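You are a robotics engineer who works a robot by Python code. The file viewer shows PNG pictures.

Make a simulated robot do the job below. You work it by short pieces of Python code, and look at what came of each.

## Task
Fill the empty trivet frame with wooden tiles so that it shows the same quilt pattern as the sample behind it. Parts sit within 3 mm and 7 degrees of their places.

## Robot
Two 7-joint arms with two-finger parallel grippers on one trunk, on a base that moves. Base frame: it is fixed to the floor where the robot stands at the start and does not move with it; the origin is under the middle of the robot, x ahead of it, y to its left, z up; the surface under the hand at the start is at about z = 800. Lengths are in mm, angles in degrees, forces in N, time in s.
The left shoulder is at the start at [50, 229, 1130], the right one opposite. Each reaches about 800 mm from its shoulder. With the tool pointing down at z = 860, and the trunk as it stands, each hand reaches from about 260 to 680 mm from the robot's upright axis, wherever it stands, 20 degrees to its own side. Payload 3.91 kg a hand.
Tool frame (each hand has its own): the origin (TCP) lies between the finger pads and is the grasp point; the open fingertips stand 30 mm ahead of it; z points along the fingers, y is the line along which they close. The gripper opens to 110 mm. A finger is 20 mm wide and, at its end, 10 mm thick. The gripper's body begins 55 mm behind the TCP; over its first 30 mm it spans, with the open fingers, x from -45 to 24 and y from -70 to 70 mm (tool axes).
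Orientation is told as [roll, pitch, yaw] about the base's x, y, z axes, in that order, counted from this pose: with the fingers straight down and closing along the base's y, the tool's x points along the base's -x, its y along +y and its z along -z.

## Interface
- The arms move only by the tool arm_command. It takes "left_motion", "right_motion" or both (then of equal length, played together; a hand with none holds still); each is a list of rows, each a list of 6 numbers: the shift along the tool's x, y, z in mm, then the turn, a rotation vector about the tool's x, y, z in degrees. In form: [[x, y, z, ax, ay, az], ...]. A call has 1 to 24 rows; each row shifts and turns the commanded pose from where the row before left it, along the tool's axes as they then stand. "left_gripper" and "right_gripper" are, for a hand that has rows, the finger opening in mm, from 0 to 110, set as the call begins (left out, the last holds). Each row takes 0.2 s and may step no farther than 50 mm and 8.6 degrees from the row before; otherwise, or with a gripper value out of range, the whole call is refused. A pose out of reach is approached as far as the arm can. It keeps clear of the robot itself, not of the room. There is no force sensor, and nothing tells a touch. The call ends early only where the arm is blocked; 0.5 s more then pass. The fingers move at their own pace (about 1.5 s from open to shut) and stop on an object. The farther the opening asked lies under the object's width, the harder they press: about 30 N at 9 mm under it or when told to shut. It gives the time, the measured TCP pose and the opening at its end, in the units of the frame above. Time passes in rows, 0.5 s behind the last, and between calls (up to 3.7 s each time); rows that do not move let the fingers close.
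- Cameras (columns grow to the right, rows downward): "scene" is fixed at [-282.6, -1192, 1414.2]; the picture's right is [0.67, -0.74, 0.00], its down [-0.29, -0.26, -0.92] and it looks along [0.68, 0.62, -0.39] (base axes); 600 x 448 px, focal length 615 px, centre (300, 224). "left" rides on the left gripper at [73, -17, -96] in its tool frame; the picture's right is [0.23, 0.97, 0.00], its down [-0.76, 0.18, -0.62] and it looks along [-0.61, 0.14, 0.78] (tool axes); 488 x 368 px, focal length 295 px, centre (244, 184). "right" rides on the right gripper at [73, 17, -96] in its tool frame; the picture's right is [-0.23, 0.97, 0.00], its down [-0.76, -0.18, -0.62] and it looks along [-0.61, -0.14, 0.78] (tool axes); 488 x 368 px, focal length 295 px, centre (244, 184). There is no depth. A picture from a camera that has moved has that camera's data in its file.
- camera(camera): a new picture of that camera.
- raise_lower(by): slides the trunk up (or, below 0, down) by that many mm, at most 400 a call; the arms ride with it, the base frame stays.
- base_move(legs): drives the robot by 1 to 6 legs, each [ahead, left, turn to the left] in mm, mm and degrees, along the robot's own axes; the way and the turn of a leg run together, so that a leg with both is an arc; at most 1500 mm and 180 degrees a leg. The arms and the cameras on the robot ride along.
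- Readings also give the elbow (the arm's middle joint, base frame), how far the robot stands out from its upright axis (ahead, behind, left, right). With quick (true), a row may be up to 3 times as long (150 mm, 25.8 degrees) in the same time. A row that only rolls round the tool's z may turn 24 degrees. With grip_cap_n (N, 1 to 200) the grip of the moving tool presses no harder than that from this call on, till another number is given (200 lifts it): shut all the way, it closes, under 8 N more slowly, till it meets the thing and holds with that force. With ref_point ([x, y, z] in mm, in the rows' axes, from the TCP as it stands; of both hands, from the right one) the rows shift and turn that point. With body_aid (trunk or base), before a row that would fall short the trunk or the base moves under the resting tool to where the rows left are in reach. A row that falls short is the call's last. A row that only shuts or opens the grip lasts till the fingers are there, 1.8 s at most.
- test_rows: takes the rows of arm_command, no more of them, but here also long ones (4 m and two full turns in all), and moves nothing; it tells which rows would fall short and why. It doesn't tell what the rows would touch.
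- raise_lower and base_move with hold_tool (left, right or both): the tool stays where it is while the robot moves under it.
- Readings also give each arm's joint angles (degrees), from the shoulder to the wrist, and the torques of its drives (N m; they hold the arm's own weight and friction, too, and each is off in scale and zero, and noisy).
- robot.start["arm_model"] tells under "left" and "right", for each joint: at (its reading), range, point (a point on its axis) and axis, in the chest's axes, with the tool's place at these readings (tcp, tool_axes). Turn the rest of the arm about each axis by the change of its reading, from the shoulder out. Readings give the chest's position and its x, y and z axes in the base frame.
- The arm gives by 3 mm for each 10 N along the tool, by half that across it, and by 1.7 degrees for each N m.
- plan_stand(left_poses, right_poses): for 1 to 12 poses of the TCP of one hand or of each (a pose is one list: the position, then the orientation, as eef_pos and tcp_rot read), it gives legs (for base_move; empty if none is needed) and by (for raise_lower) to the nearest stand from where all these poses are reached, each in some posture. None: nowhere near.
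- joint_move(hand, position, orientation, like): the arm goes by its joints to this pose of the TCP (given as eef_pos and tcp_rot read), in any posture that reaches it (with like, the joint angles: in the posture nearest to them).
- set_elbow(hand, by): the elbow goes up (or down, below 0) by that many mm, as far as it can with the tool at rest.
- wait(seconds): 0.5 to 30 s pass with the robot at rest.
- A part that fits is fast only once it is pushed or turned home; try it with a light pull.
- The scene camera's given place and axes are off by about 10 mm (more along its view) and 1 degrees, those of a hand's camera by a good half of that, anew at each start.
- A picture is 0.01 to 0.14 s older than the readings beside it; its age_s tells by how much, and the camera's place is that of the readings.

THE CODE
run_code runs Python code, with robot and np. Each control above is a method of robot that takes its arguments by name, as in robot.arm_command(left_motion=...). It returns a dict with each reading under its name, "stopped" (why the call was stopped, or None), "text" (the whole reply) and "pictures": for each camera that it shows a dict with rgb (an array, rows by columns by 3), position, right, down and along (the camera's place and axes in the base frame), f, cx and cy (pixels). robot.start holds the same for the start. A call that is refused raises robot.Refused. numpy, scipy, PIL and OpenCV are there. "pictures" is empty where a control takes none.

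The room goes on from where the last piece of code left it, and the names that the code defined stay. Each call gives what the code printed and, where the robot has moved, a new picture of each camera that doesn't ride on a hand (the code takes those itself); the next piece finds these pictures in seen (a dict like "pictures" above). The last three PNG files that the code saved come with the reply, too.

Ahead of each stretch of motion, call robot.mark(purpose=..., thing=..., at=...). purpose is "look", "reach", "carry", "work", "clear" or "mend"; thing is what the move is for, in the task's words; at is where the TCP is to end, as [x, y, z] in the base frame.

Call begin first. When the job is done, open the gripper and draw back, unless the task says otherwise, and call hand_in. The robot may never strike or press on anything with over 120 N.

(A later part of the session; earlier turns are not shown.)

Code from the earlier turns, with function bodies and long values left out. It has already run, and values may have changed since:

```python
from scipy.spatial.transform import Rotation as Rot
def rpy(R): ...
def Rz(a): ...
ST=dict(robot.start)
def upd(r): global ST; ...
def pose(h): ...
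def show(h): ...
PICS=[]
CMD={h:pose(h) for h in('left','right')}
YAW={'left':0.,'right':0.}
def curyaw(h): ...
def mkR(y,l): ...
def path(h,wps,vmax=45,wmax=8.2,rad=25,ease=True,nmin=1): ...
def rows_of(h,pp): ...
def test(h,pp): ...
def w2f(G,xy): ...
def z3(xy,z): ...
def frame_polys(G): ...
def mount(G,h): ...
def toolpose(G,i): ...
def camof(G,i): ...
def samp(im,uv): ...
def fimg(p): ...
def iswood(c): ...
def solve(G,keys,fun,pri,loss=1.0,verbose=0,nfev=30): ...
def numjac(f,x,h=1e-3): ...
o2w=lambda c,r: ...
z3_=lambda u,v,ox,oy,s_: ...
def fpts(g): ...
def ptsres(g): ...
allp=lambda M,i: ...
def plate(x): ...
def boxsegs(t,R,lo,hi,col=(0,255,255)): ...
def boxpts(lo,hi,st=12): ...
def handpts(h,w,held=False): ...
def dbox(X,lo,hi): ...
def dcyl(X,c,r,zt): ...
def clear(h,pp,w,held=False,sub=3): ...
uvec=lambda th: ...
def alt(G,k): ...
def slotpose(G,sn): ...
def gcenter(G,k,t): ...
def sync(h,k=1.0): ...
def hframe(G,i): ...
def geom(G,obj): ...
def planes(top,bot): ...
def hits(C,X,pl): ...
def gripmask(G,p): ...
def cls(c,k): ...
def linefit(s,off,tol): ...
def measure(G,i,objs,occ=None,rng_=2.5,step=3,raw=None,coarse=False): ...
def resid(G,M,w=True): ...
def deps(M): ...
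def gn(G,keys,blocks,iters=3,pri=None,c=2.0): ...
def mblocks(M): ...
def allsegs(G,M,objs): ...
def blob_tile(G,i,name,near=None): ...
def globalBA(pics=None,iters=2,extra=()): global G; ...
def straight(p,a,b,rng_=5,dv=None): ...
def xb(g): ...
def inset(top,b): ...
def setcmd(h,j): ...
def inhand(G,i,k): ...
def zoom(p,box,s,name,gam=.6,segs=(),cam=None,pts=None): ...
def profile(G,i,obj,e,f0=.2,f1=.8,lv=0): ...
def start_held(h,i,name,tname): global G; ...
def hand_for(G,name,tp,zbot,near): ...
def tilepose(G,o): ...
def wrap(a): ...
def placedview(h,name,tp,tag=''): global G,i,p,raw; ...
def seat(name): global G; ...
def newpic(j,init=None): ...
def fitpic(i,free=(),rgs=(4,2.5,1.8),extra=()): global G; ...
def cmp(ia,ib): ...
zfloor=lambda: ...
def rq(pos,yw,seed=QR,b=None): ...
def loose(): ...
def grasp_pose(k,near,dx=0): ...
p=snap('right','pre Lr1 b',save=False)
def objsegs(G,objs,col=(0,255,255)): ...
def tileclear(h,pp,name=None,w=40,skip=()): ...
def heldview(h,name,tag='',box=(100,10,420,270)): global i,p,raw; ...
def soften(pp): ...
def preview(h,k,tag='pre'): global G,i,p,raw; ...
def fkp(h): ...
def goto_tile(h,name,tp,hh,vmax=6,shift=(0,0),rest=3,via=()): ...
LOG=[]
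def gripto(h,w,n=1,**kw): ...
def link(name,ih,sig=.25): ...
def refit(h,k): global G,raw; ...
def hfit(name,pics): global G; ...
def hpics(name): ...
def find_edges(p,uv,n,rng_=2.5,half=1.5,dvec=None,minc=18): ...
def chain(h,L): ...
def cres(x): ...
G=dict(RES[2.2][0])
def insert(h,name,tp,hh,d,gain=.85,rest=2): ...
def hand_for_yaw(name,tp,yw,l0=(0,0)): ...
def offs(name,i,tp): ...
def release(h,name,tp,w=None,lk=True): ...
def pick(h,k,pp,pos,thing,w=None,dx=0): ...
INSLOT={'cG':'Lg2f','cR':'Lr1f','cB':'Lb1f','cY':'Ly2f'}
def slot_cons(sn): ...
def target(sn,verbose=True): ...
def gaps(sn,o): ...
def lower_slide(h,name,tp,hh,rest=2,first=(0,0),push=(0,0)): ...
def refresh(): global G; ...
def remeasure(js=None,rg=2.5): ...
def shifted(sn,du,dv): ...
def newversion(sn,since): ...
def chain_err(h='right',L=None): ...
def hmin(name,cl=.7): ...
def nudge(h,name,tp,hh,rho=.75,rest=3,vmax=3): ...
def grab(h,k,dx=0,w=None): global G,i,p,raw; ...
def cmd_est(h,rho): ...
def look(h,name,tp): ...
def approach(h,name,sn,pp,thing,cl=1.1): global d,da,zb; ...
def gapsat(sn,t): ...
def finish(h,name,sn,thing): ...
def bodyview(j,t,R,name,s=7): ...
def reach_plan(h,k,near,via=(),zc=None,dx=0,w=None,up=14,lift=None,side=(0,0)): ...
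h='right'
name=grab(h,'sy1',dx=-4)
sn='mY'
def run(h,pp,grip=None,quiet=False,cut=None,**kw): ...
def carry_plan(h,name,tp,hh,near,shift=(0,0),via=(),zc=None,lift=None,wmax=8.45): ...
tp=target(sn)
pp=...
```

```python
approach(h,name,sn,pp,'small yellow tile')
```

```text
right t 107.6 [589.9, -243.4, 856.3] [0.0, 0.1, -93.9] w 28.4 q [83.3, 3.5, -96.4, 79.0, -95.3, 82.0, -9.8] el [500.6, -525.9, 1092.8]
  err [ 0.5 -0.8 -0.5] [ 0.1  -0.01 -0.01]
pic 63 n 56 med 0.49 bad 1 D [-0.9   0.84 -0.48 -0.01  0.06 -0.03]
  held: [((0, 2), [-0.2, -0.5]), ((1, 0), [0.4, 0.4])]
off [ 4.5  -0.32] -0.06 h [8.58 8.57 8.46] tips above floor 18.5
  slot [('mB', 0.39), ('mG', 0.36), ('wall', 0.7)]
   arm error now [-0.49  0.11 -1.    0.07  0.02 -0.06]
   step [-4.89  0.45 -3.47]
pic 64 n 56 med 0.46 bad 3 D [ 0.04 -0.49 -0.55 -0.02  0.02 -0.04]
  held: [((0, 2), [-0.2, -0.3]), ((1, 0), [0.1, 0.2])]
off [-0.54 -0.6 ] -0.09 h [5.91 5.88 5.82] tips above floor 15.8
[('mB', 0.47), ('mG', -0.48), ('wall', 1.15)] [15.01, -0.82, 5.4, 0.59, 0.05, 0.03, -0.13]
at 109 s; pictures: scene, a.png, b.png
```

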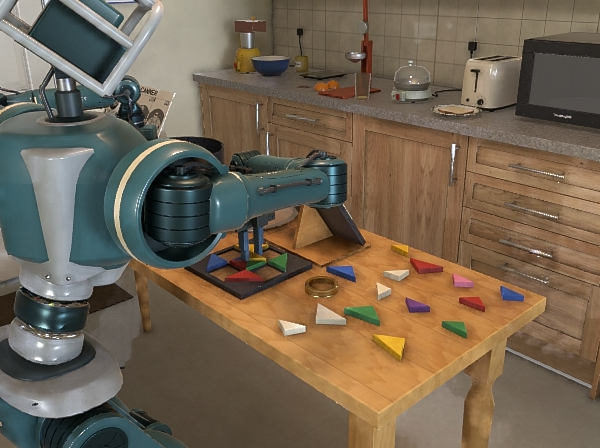

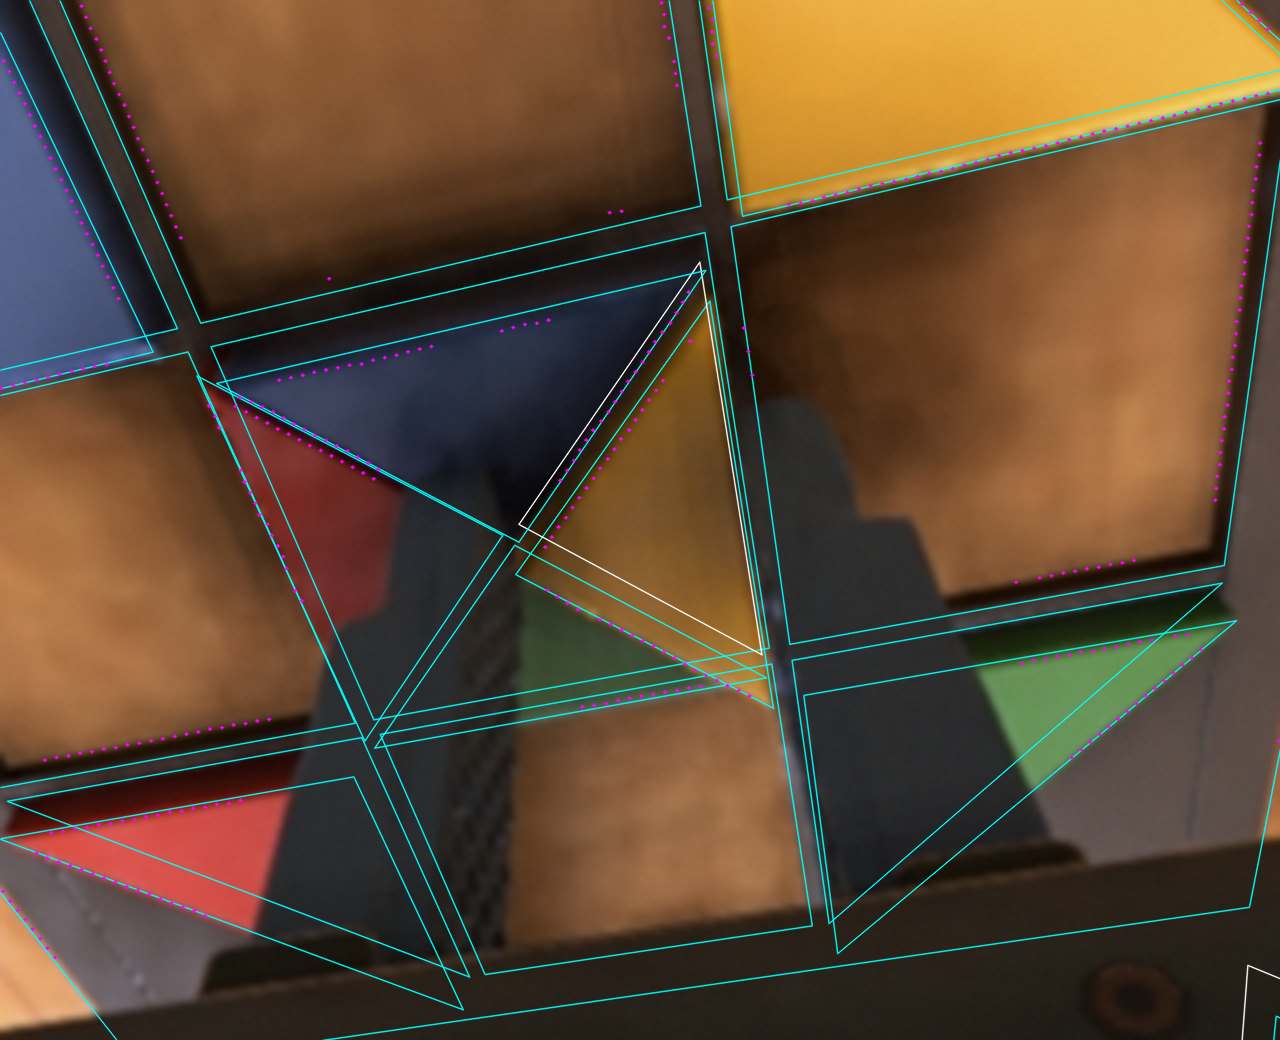

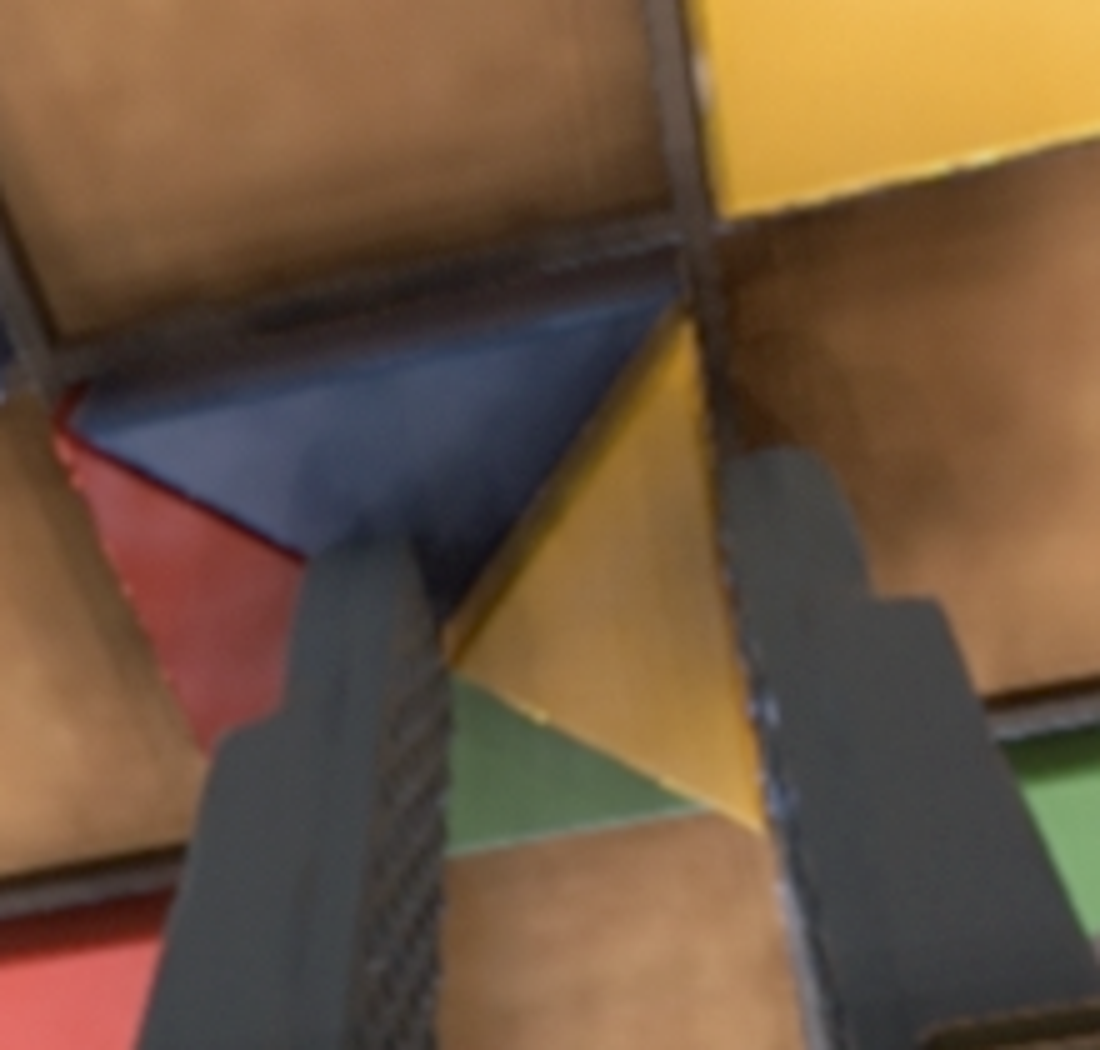

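```python
finish(h,name,sn,'small yellow tile')
zoom(p,(140,20,360,230),5,'b.png',.75)
```

```text
right t 109.6 [583.9, -242.3, 853.6] [0.0, 0.1, -93.9] w 34.2 q [83.0, 3.8, -96.7, 80.2, -95.7, 81.7, -8.8] el [501.5, -528.1, 1088.6]
pic 65 n 60 med 0.35 bad 2 D [ 0.1  -0.49 -0.52  0.02  0.05 -0.05]
hand moved [ 0.06 -0.   -0.07] free fit [ 0.31  0.12  0.3  -0.57 -0.67  0.83] sd [0.42 0.63 0.6  0.87 1.44 2.18] h [-1.07 -0.31 -0.34]
pic 65 n 58 med 0.36 bad 2 D [ 0.07 -0.47 -0.52  0.    0.04 -0.05]
pic 65 n 58 med 0.35 bad 2 D [ 0.07 -0.47 -0.52  0.    0.04 -0.04]
  seated fit [-0.08 -0.09] 0.22 [((0, 2), [0.1, -0.0]), ((1, 0), [-0.0, -0.0]), ((2, 0), [0.1, -0.1])]
mY [('mB', 0.38), ('mG', 0.17), ('wall', 0.65)]
   arm error now [-0.58 -0.46 -0.22  0.11  0.06 -0.09]
at 110 s; pictures: scene, a.png, b.png
```

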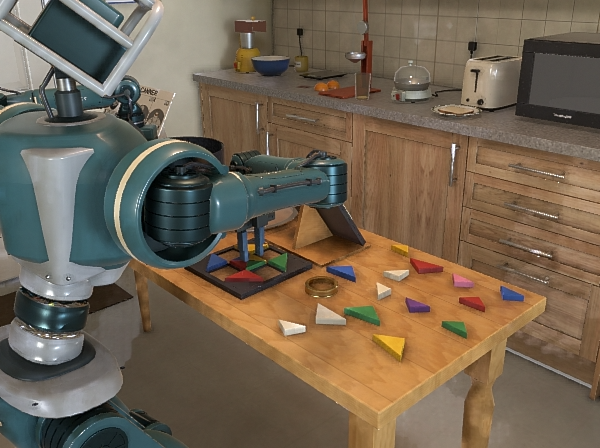

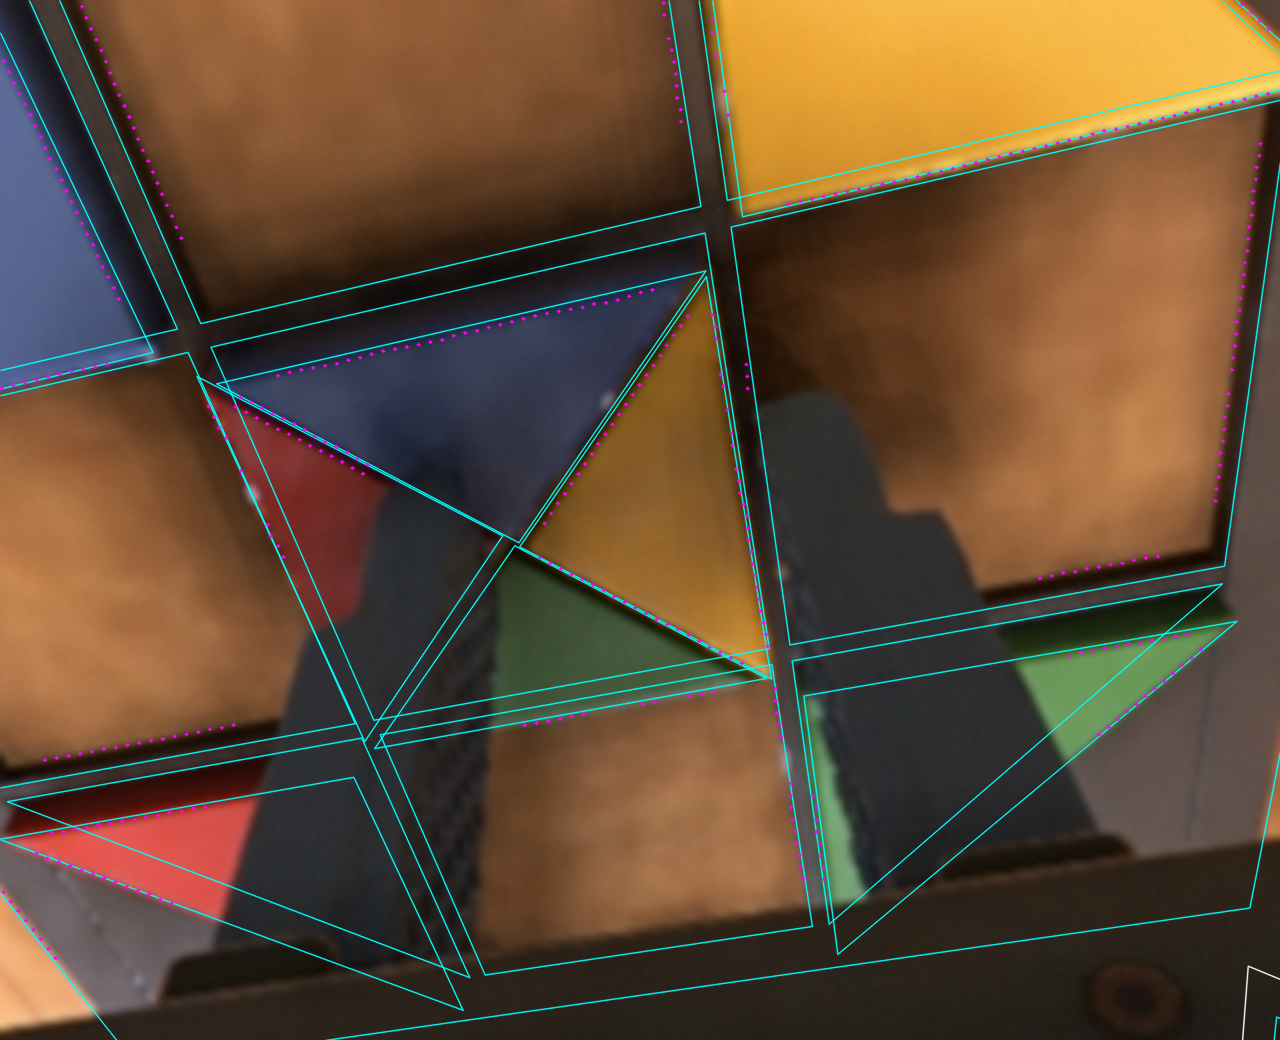

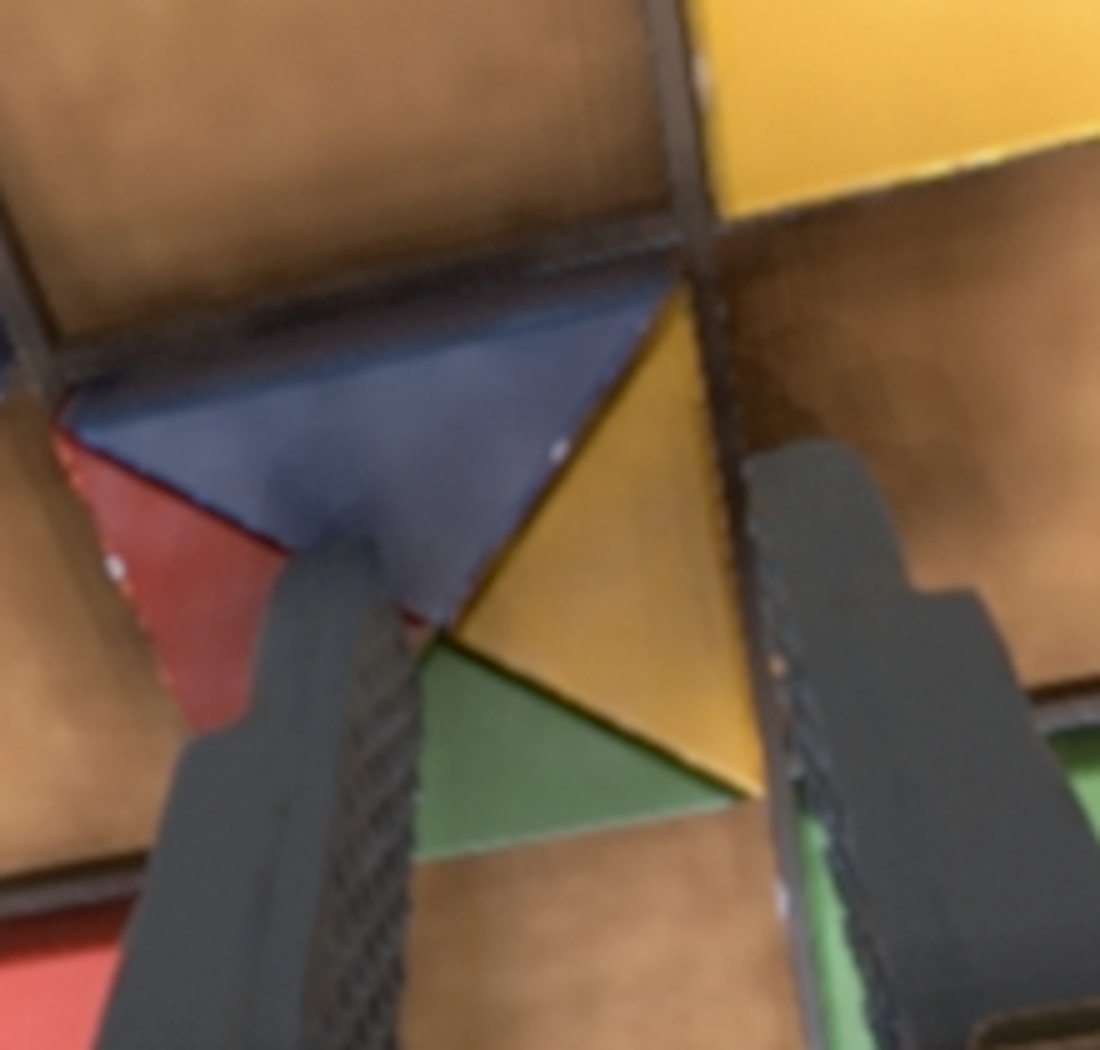

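```python
k='Lg1';pp,pos,yw=reach_plan(h,k,-85);print(np.round(pp))
```

```text
rows 11 yaw -94 -> -85 {'sample': 65, 'wedge': 91, 'rings': 25, 'lid': 140, 'pot': 296} tile gaps [ 4. 14. 25. 26. 26. 26. 25. 25. 25. 25. 26. 26. 25. 25. 26. 31. 31. 29. 27. 22. 17. 14. 12.]
  at grasp {'sample': 143, 'wedge': 237, 'rings': 90, 'lid': 383, 'pot': 614} 12.4
   every row is in reach
[[ 584. -249.  875.  -94.    0.   -0.]
 [ 584. -290.  875.  -93.    0.    0.]
 [ 583. -330.  875.  -92.    0.    0.]
 [ 582. -371.  874.  -90.    0.    0.]
 [ 581. -412.  874.  -89.    0.    0.]
 [ 581. -452.  873.  -88.    0.    0.]
 [ 580. -493.  873.  -87.    0.    0.]
 [ 579. -533.  873.  -86.    0.    0.]
 [ 579. -573.  869.  -85.    0.    0.]
 [ 579. -575.  858.  -85.    0.    0.]
 [ 579. -576.  853.  -85.    0.    0.]]
at 110 s; pictures: scene
```

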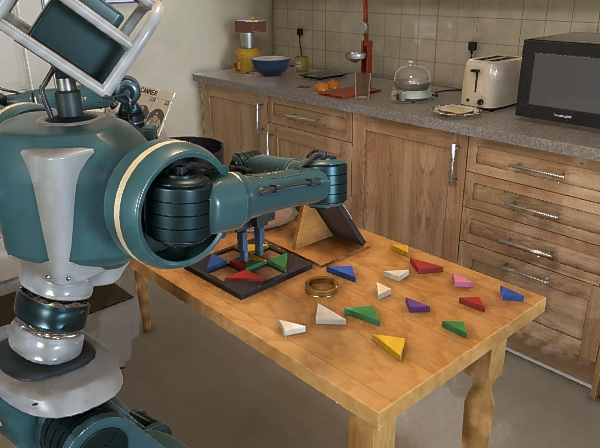

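```python
name=pick(h,k,pp,pos,'large green tile')
if name:
    sn='eG';tp=shifted(sn,-.3,-.3);print(gapsat(sn,tp))
    pp,pos,yw=carry_plan(h,name,tp,9.5,-49,shift=-uvec(tp[2])*.8);test(h,pp)
```

```text
right t 112.3 [579.9, -577.2, 852.6] [-0.1, -0.1, -84.9] w 52.3 q [83.5, 58.4, -98.2, 105.4, -97.0, 77.8, -47.0] el [370.5, -783.4, 1107.9]
  err [ 1.3 -1.1 -0.7] [-0.11  0.09  0.21]
pic 66 n 26 med 0.52 bad 0 D [-0.98  0.65  0.09 -0.02  0.02 -0.09]
  in hand [ -0.42 -20.77  89.74 -11.13] [((0, 0), [-0.1, 0.2]), ((1, 2), [0.2, 0.5]), ((1, 1), [-1.1, -0.8]), ((2, 0), [-0.0, 0.1])]
   arm error now [ 0.05 -0.51 -0.69 -0.11  0.1   0.1 ]
pic 67 n 26 med 0.42 bad 2 D [ 0.02  0.27  0.31  0.03 -0.06 -0.14]
  before closing [  0.16 -19.86  89.79   2.55]
right t 114.5 [577.7, -576.3, 838.7] [0.1, 0.1, -85.3] w 40.8 q [81.9, 58.2, -98.7, 105.1, -98.4, 76.0, -46.4] el [370.9, -780.6, 1104.6]
pic 68 n 26 med 0.4 bad 2 D [ 0.09  0.3   0.39  0.04 -0.02 -0.11]
   arm error now [-0.62  0.19 -0.34  0.1  -0.08 -0.14]
H [  0.59 -20.57  89.94   2.5   -0.1   -0.09] sd [0.16 0.08 0.12 0.16 0.31 0.22] [((0, 0), [-0.2, 0.0]), ((1, 2), [0.1, 0.3]), ((1, 1), [-0.2, -0.9]), ((2, 0), [-0.1, 0.0])]
[('wall', 0.9159563358508649), ('wall', 0.9159563358508365), ('free', 0.19169226713890453), ('free', 0.19169226713890453)]
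rows 10 yaw -85 -> -49 {'sample': 53, 'wedge': 81, 'rings': 32, 'lid': 184, 'pot': 380} tile gaps [15. 14. 19. 22. 29. 29. 26. 22. 22. 22. 22. 21. 21. 21. 21. 17. 14.  8.  4.  4.  4.]
  sample [143, 130, 119, 92, 76, 55, 56, 61, 62, 63]
10 rows: every row is in reach
at 115 s; pictures: scene, a.png
```

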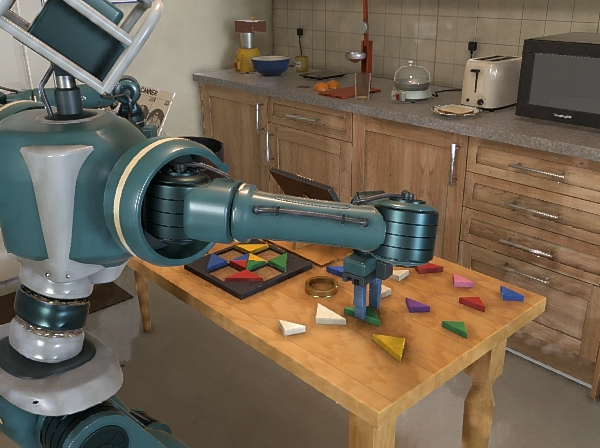

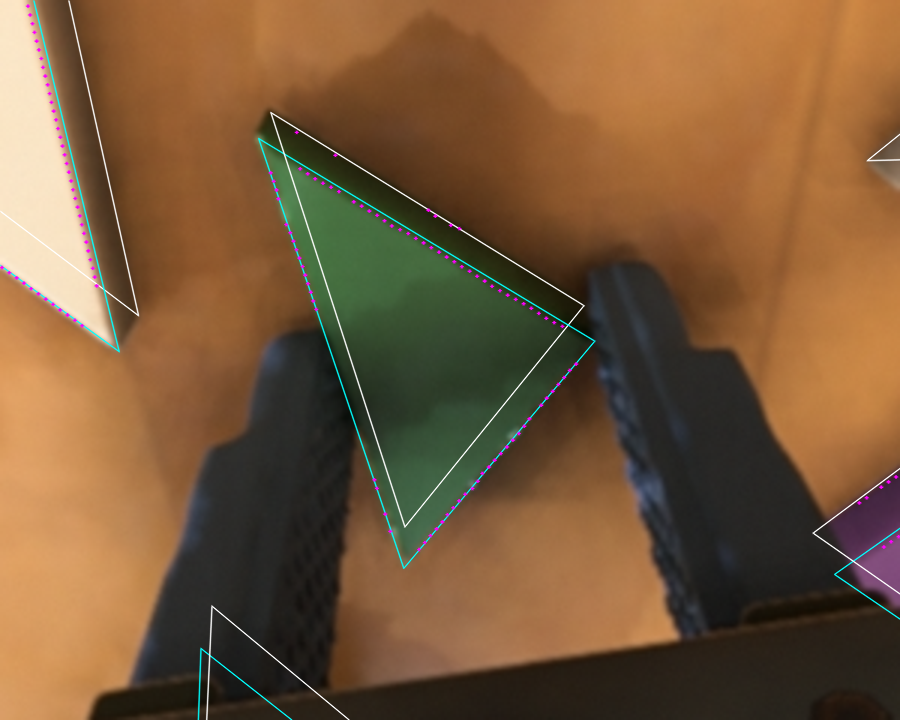

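```python
approach(h,name,sn,pp,'large green tile',cl=.9)
```

```text
right t 117.0 [579.4, -293.8, 856.0] [0.1, -0.1, -48.8] w 40.7 q [84.4, 13.1, -98.4, 89.7, -95.6, 80.3, -53.6] el [495.6, -579.1, 1097.8]
  err [-0.2  0.4 -0.4] [-0.01 -0.14  0.02]
pic 69 n 48 med 0.5 bad 1 D [-0.07 -0.45  0.13 -0.01  0.14  0.  ]
  held: [((0, 0), [-0.5, -0.2]), ((1, 2), [0.0, 0.4]), ((1, 1), [1.1, 1.1]), ((2, 0), [0.6, 0.2])]
off [-1.   -0.54] 0.02 h [9.34 9.28 9.18] tips above floor 18.8
  slot [('wall', 0.92), ('wall', 0.92), ('free', 0.19), ('free', 0.19)]
   arm error now [-0.22 -0.03 -0.24 -0.   -0.04 -0.01]
   step [ 0.9   0.49 -3.44]
pic 70 n 48 med 0.49 bad 2 D [-0.22  0.04  1.24 -0.07  0.13  0.02]
  held: [((0, 0), [-0.0, 0.0]), ((1, 2), [0.2, 0.5]), ((2, 0), [0.5, 0.1])]
off [-0.6  -0.16] 0.09 h [5.95 5.84 5.72] tips above floor 15.3
[('wall', 1.44), ('wall', 1.09), ('free', -0.43), ('free', -0.43)] [15.0, -0.21, 5.79, 0.64, 0.05, 0.08, -0.11]
at 118 s; pictures: scene, a.png, b.png
```

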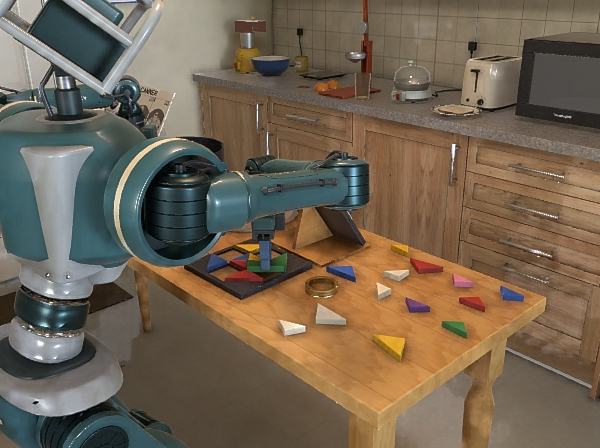

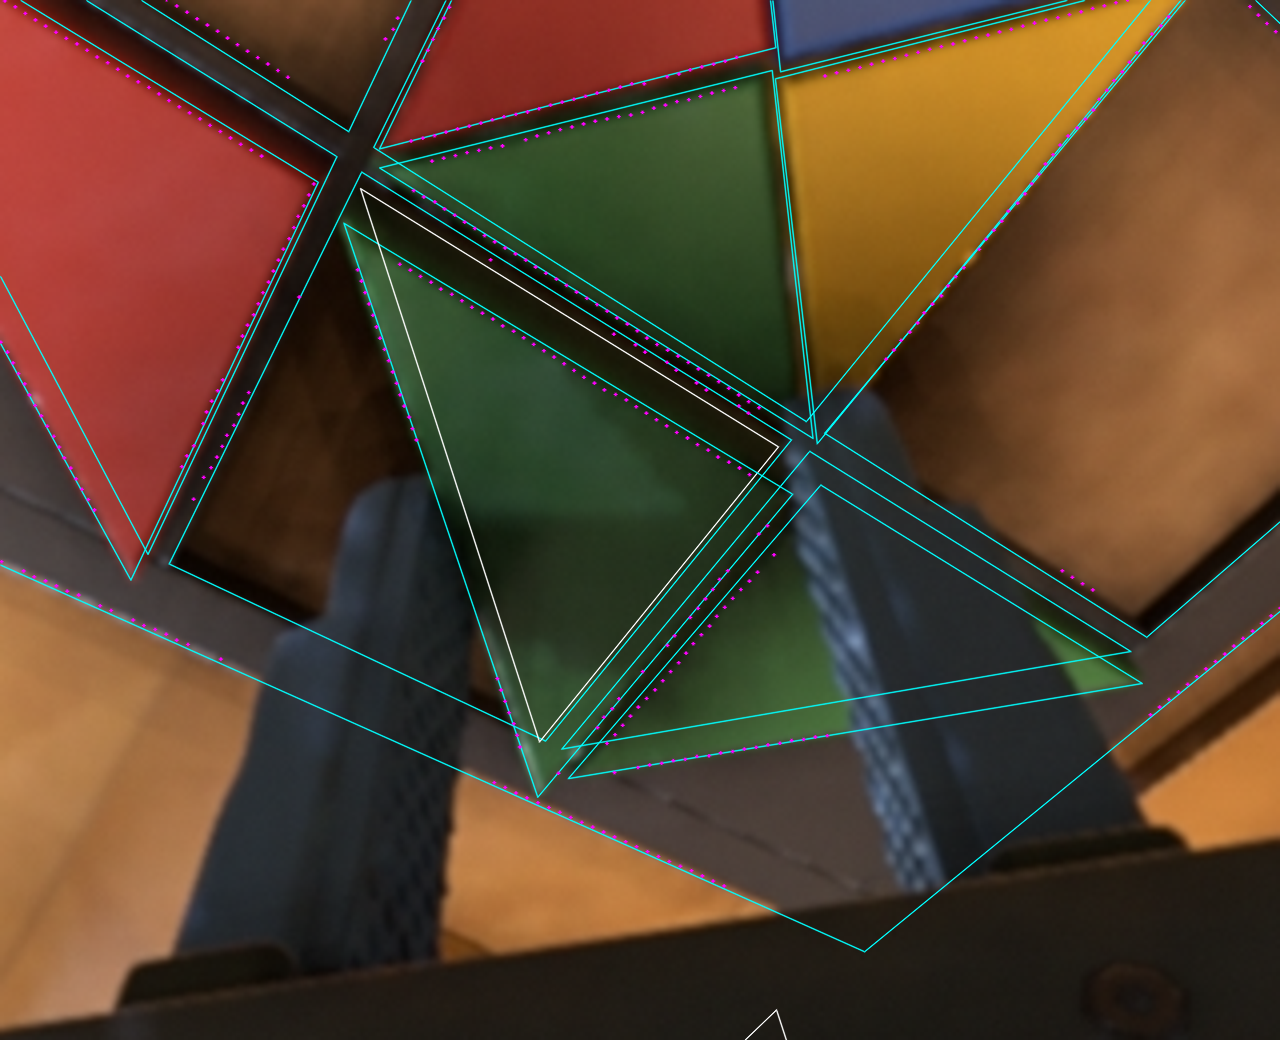

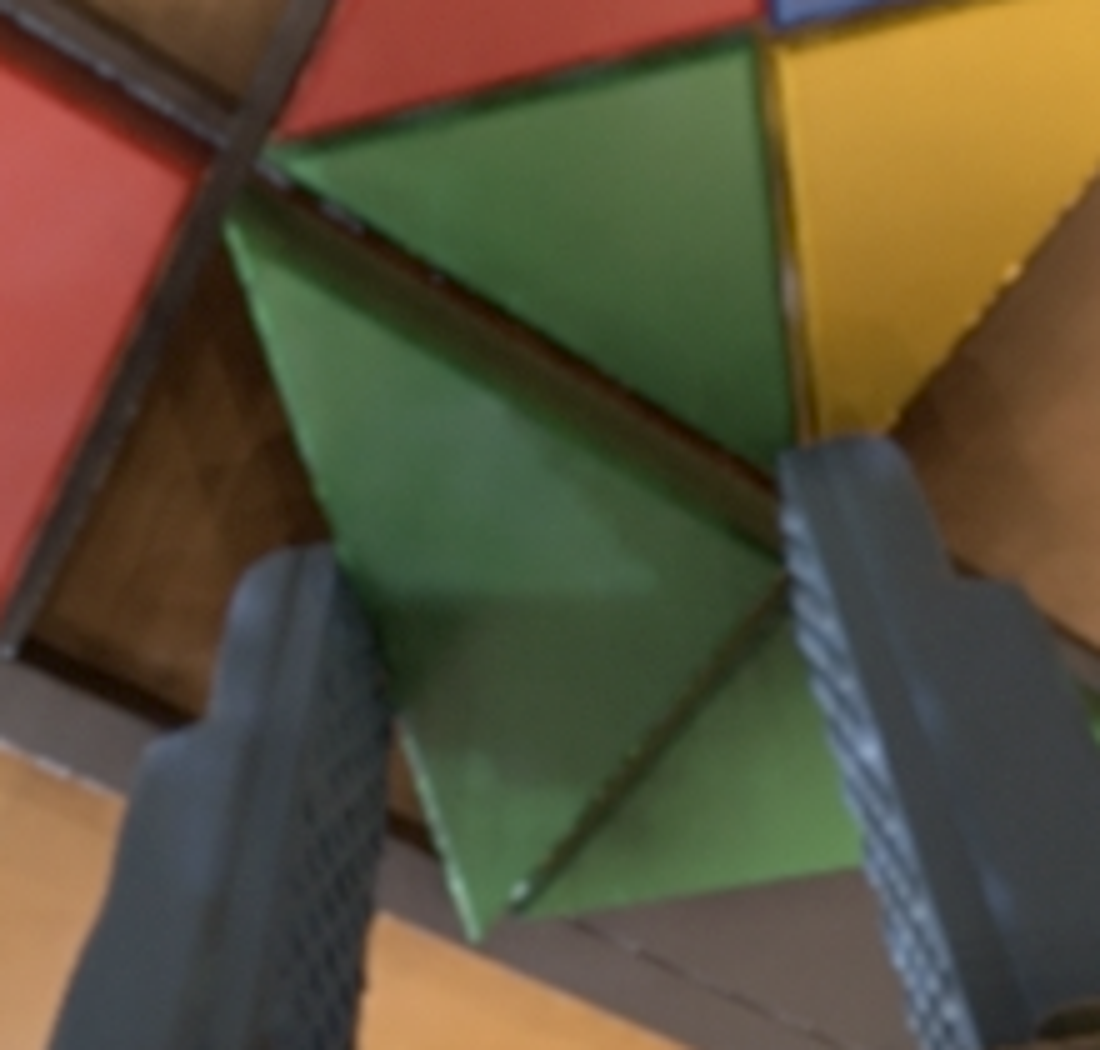

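```python
finish(h,name,sn,'large green tile')
zoom(p,(140,20,360,230),5,'b.png',.75)
k='sr2';pp,pos,yw=reach_plan(h,k,-91)
```

```text
right t 118.9 [580.0, -293.9, 851.4] [0.1, -0.1, -48.8] w 46.9 q [84.1, 13.0, -98.6, 89.4, -95.9, 80.0, -53.7] el [496.9, -577.9, 1096.6]
pic 71 n 46 med 0.34 bad 6 D [-0.26  0.    1.36 -0.05  0.14 -0.01]
hand moved [-0.03 -0.04  0.12] free fit [ 0.03  0.06 -0.63  0.01 -0.48 -0.5 ] sd [0.42 0.44 0.36 0.66 0.85 2.44] h [ 0.48  0.04 -0.5 ]
pic 71 n 46 med 0.49 bad 6 D [-0.25 -0.01  1.35 -0.05  0.14 -0.01]
pic 71 n 46 med 0.5 bad 6 D [-0.26 -0.    1.36 -0.05  0.14 -0.01]
  seated fit [-0.57 -0.07] -0.61 [((0, 0), [0.1, -0.0]), ((1, 2), [0.2, 0.3]), ((2, 0), [-0.0, 0.1])]
eG [('wall', 1.16), ('wall', 0.71), ('free', -0.7), ('free', -0.7)]
   arm error now [-0.55 -0.15 -0.13 -0.06 -0.01 -0.  ]
rows 14 yaw -49 -> -91 {'sample': 21, 'wedge': 80, 'rings': 26, 'lid': 181, 'pot': 380} tile gaps [ 3. 14. 25. 26. 26. 26. 26. 27. 27. 27. 27. 27. 33. 32. 32. 32. 32. 32. 31. 31. 31. 31. 31. 29. 27. 22. 17. 14. 12.]
  at grasp {'sample': 236, 'wedge': 332, 'rings': 225, 'lid': 488, 'pot': 733} 33.1
   every row is in reach
at 119 s; pictures: scene, a.png, b.png
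```

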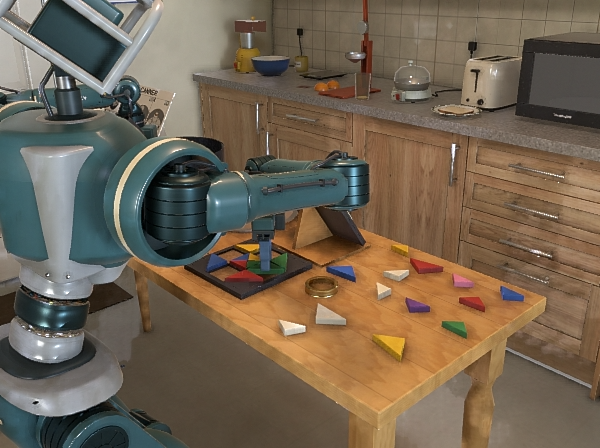

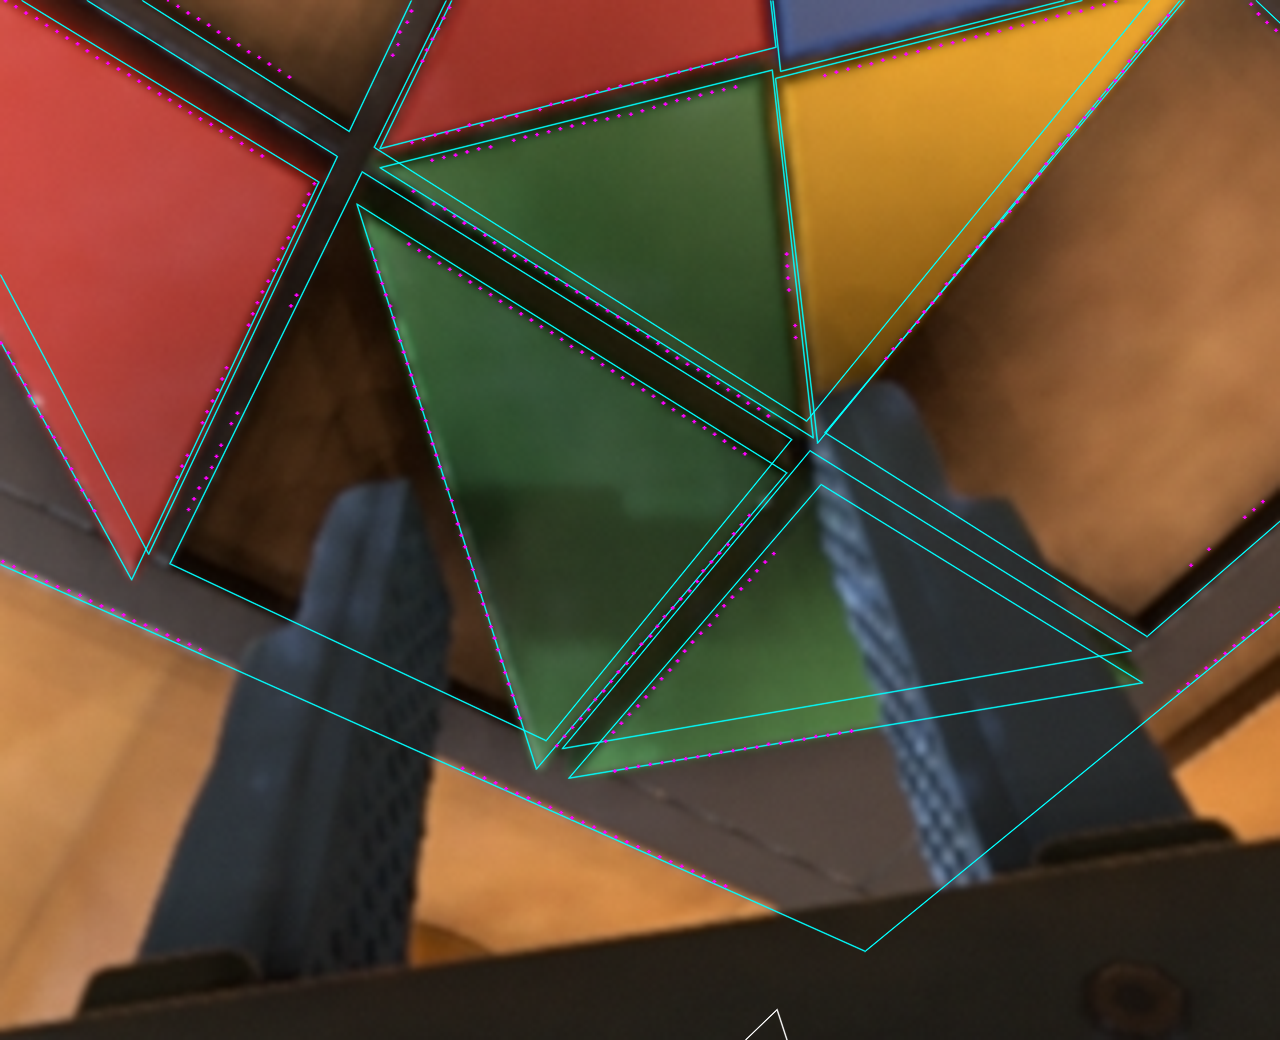

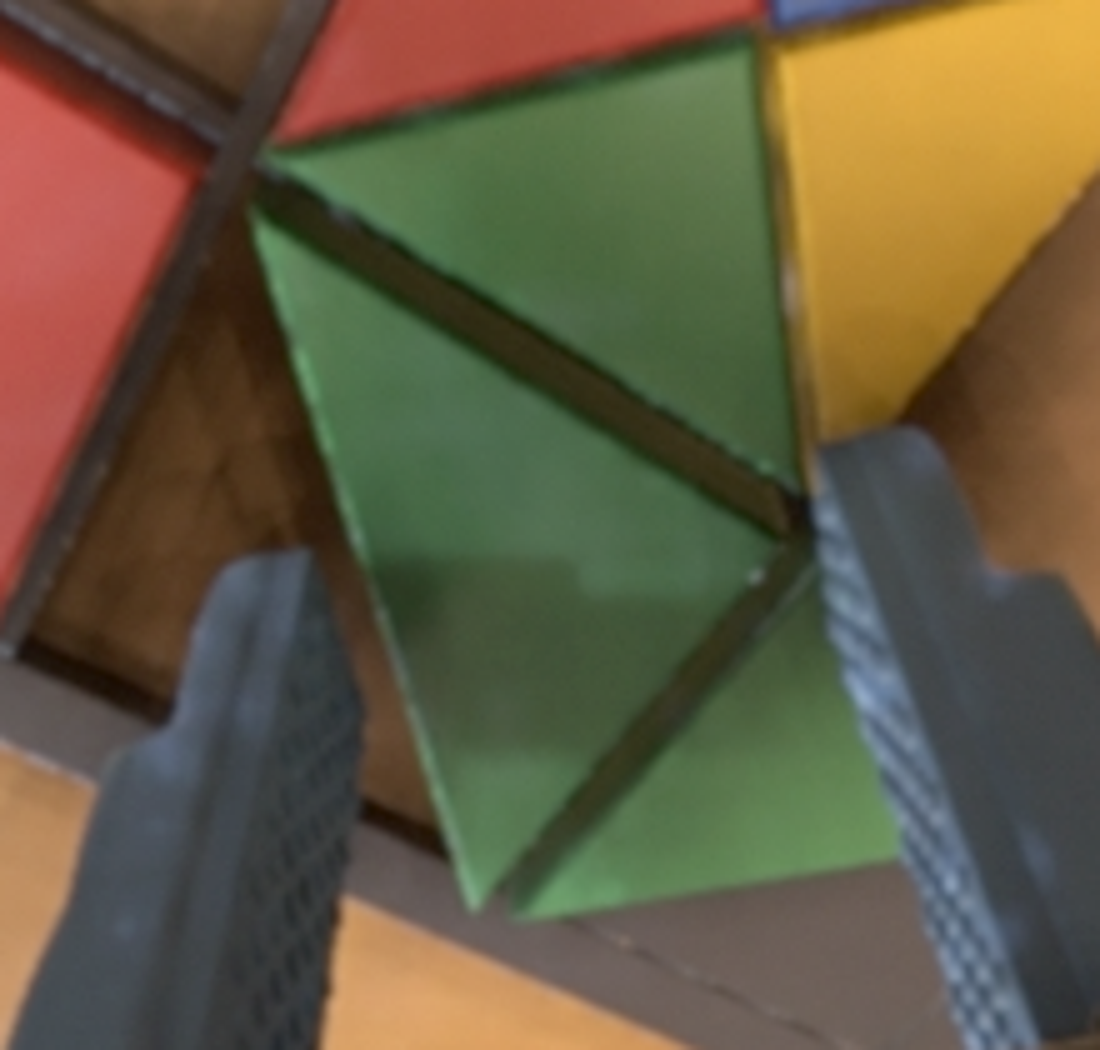

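```python
pp,pos,yw=reach_plan(h,k,-91,via=[([615,-480,876],-66)])
name=pick(h,k,pp,pos,'small red tile')
if name:
    sn='sR';tp=shifted(sn,.15,-.1);print(gapsat(sn,tp))
    Rf=Rz(G['F'][2])[:2,:2]
    pp,pos,yw=carry_plan(h,name,tp,9.5,-94,shift=Rf@[-.3,-4.5],via=[([600,-500,880],-93)]);test(h,pp)
```

```text
rows 14 yaw -49 -> -91 {'sample': 38, 'wedge': 80, 'rings': 28, 'lid': 181, 'pot': 380} tile gaps [ 3. 14. 25. 26. 27. 27. 27. 27. 28. 28. 28. 29. 34. 34. 33. 33. 33. 33. 32. 32. 32. 31. 31. 29. 27. 22. 17. 14. 12.]
  at grasp {'sample': 236, 'wedge': 332, 'rings': 225, 'lid': 488, 'pot': 733} 33.1
   every row is in reach
right t 122.1 [754.1, -715.4, 852.6] [0.1, 0.0, -90.9] w 46.9 q [82.5, 32.9, -94.3, 29.7, -85.9, 80.3, -92.3] el [463.4, -679.9, 1094.3]
  err [-0.9  0.5 -0.7] [-0.   -0.1   0.32]
pic 72 n 28 med 1.39 bad 1 D [ 0.37  0.4   0.16 -0.08  0.15  0.07]
  in hand [  0.79 -13.78  89.64 -11.66] [((0, 0), [-0.1, 0.1]), ((1, 2), [0.3, 0.7]), ((1, 1), [-0.3, -1.1]), ((2, 0), [-0.2, -0.1])]
   arm error now [-0.55  0.71 -0.   -0.06 -0.09  0.29]
pic 73 n 26 med 0.96 bad 0 D [0.46 0.78 0.5  0.05 0.12 0.2 ]
  before closing [  0.82 -13.82  90.12   2.53]
right t 124.2 [754.2, -715.9, 838.7] [0.2, 0.0, -91.5] w 28.7 q [81.0, 31.6, -94.1, 27.1, -85.7, 79.0, -93.0] el [462.3, -673.6, 1082.8]
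pic 74 n 26 med 0.91 bad 0 D [0.53 0.79 0.36 0.03 0.12 0.11]
   arm error now [-0.52  1.23 -0.21 -0.   -0.1  -0.01]
H [  0.71 -14.45  89.92   2.56   0.01   0.03] sd [0.17 0.08 0.13 0.17 0.37 0.28] [((0, 0), [-0.3, 0.2]), ((1, 2), [-0.2, -0.1]), ((1, 1), [1.2, -0.6]), ((2, 0), [-0.2, 0.3])]
[('free', 0.40424509322065205), ('eG', 0.04313774383709301), ('wall', 0.7310217885171824)]
rows 15 yaw -91 -> -94 {'sample': 70, 'wedge': 124, 'rings': 32, 'lid': 193, 'pot': 372} tile gaps [36. 36. 37. 50. 42. 38. 29. 29. 29. 29. 29. 29. 29. 29. 29. 26. 22. 22. 22. 22. 22. 21. 21. 21. 21. 17. 13.  8.  4.  4.  4.]
  sample [236, 214, 183, 152, 122, 94, 74, 71, 77, 74, 76, 89, 101, 101, 102]
15 rows: every row is in reach
at 124 s; pictures: scene, a.png
```

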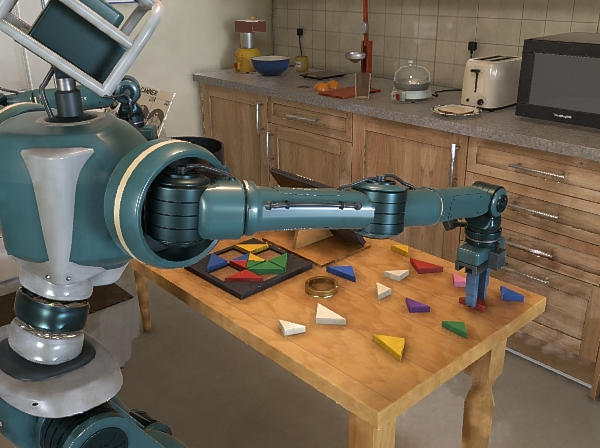

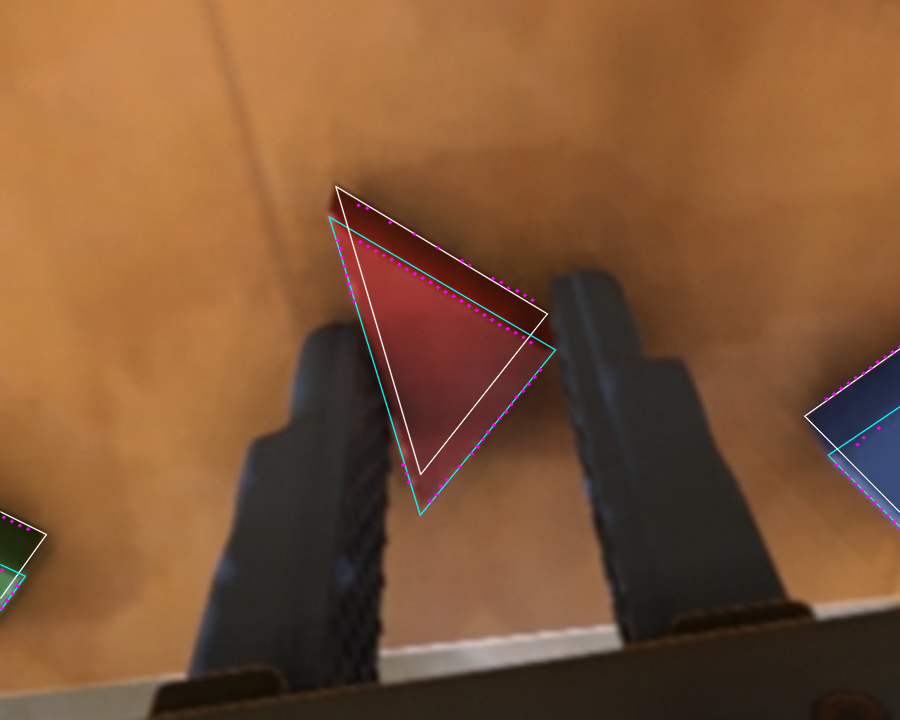

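```python
tp=shifted(sn,.25,-.1)
pp,pos,yw=carry_plan(h,name,tp,9.5,-94,shift=Rf@[-.3,-4.5],via=[([630,-495,880],-93)])
approach(h,name,sn,pp,'small red tile',cl=.9)
```

```text
rows 15 yaw -91 -> -94 {'sample': 43, 'wedge': 115, 'rings': 32, 'lid': 193, 'pot': 372} tile gaps [36. 36. 37. 49. 45. 38. 35. 29. 29. 29. 29. 29. 29. 29. 29. 24. 22. 22. 22. 22. 22. 21. 21. 21. 21. 17. 13.  8.  4.  4.  4.]
  sample [236, 213, 180, 147, 114, 83, 54, 43, 57, 56, 67, 84, 100, 101, 102]
right t 127.7 [550.5, -310.6, 856.7] [-0.2, 0.0, -93.8] w 28.7 q [84.4, 17.4, -98.9, 98.6, -96.7, 80.3, -3.9] el [492.2, -599.8, 1099.9]
  err [0.8 0.  0.3] [ 0.01  0.2  -0.01]
pic 75 n 54 med 0.56 bad 4 D [-0.96  0.24 -0.27  0.01 -0.08  0.06]
  held: [((0, 0), [0.1, 0.1]), ((1, 2), [-0.0, 0.3]), ((1, 1), [1.1, 0.9]), ((2, 0), [-0.1, 0.1])]
off [-0.8  -4.19] 0.03 h [9.59 9.58 9.59] tips above floor 19.1
  slot [('free', 0.33), ('eG', -0.14), ('wall', 0.83)]
   arm error now [-0.23  0.49 -0.06  0.02  0.1   0.05]
   step [ 0.55  4.53 -3.64]
pic 76 n 48 med 0.59 bad 3 D [ 0.32 -0.28 -1.63 -0.04 -0.1   0.02]
  held: [((0, 0), [0.1, 0.1]), ((1, 2), [0.1, 0.3]), ((2, 0), [-0.5, -0.1])]
off [-0.38 -0.31] -0.03 h [5.79 5.8  5.51] tips above floor 15.2
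[('free', 0.34), ('eG', 0.33), ('wall', 0.46)] [14.32, -0.63, 5.71, 0.49, 0.05, 0.03, -0.13]
at 129 s; pictures: scene, a.png, b.png
```

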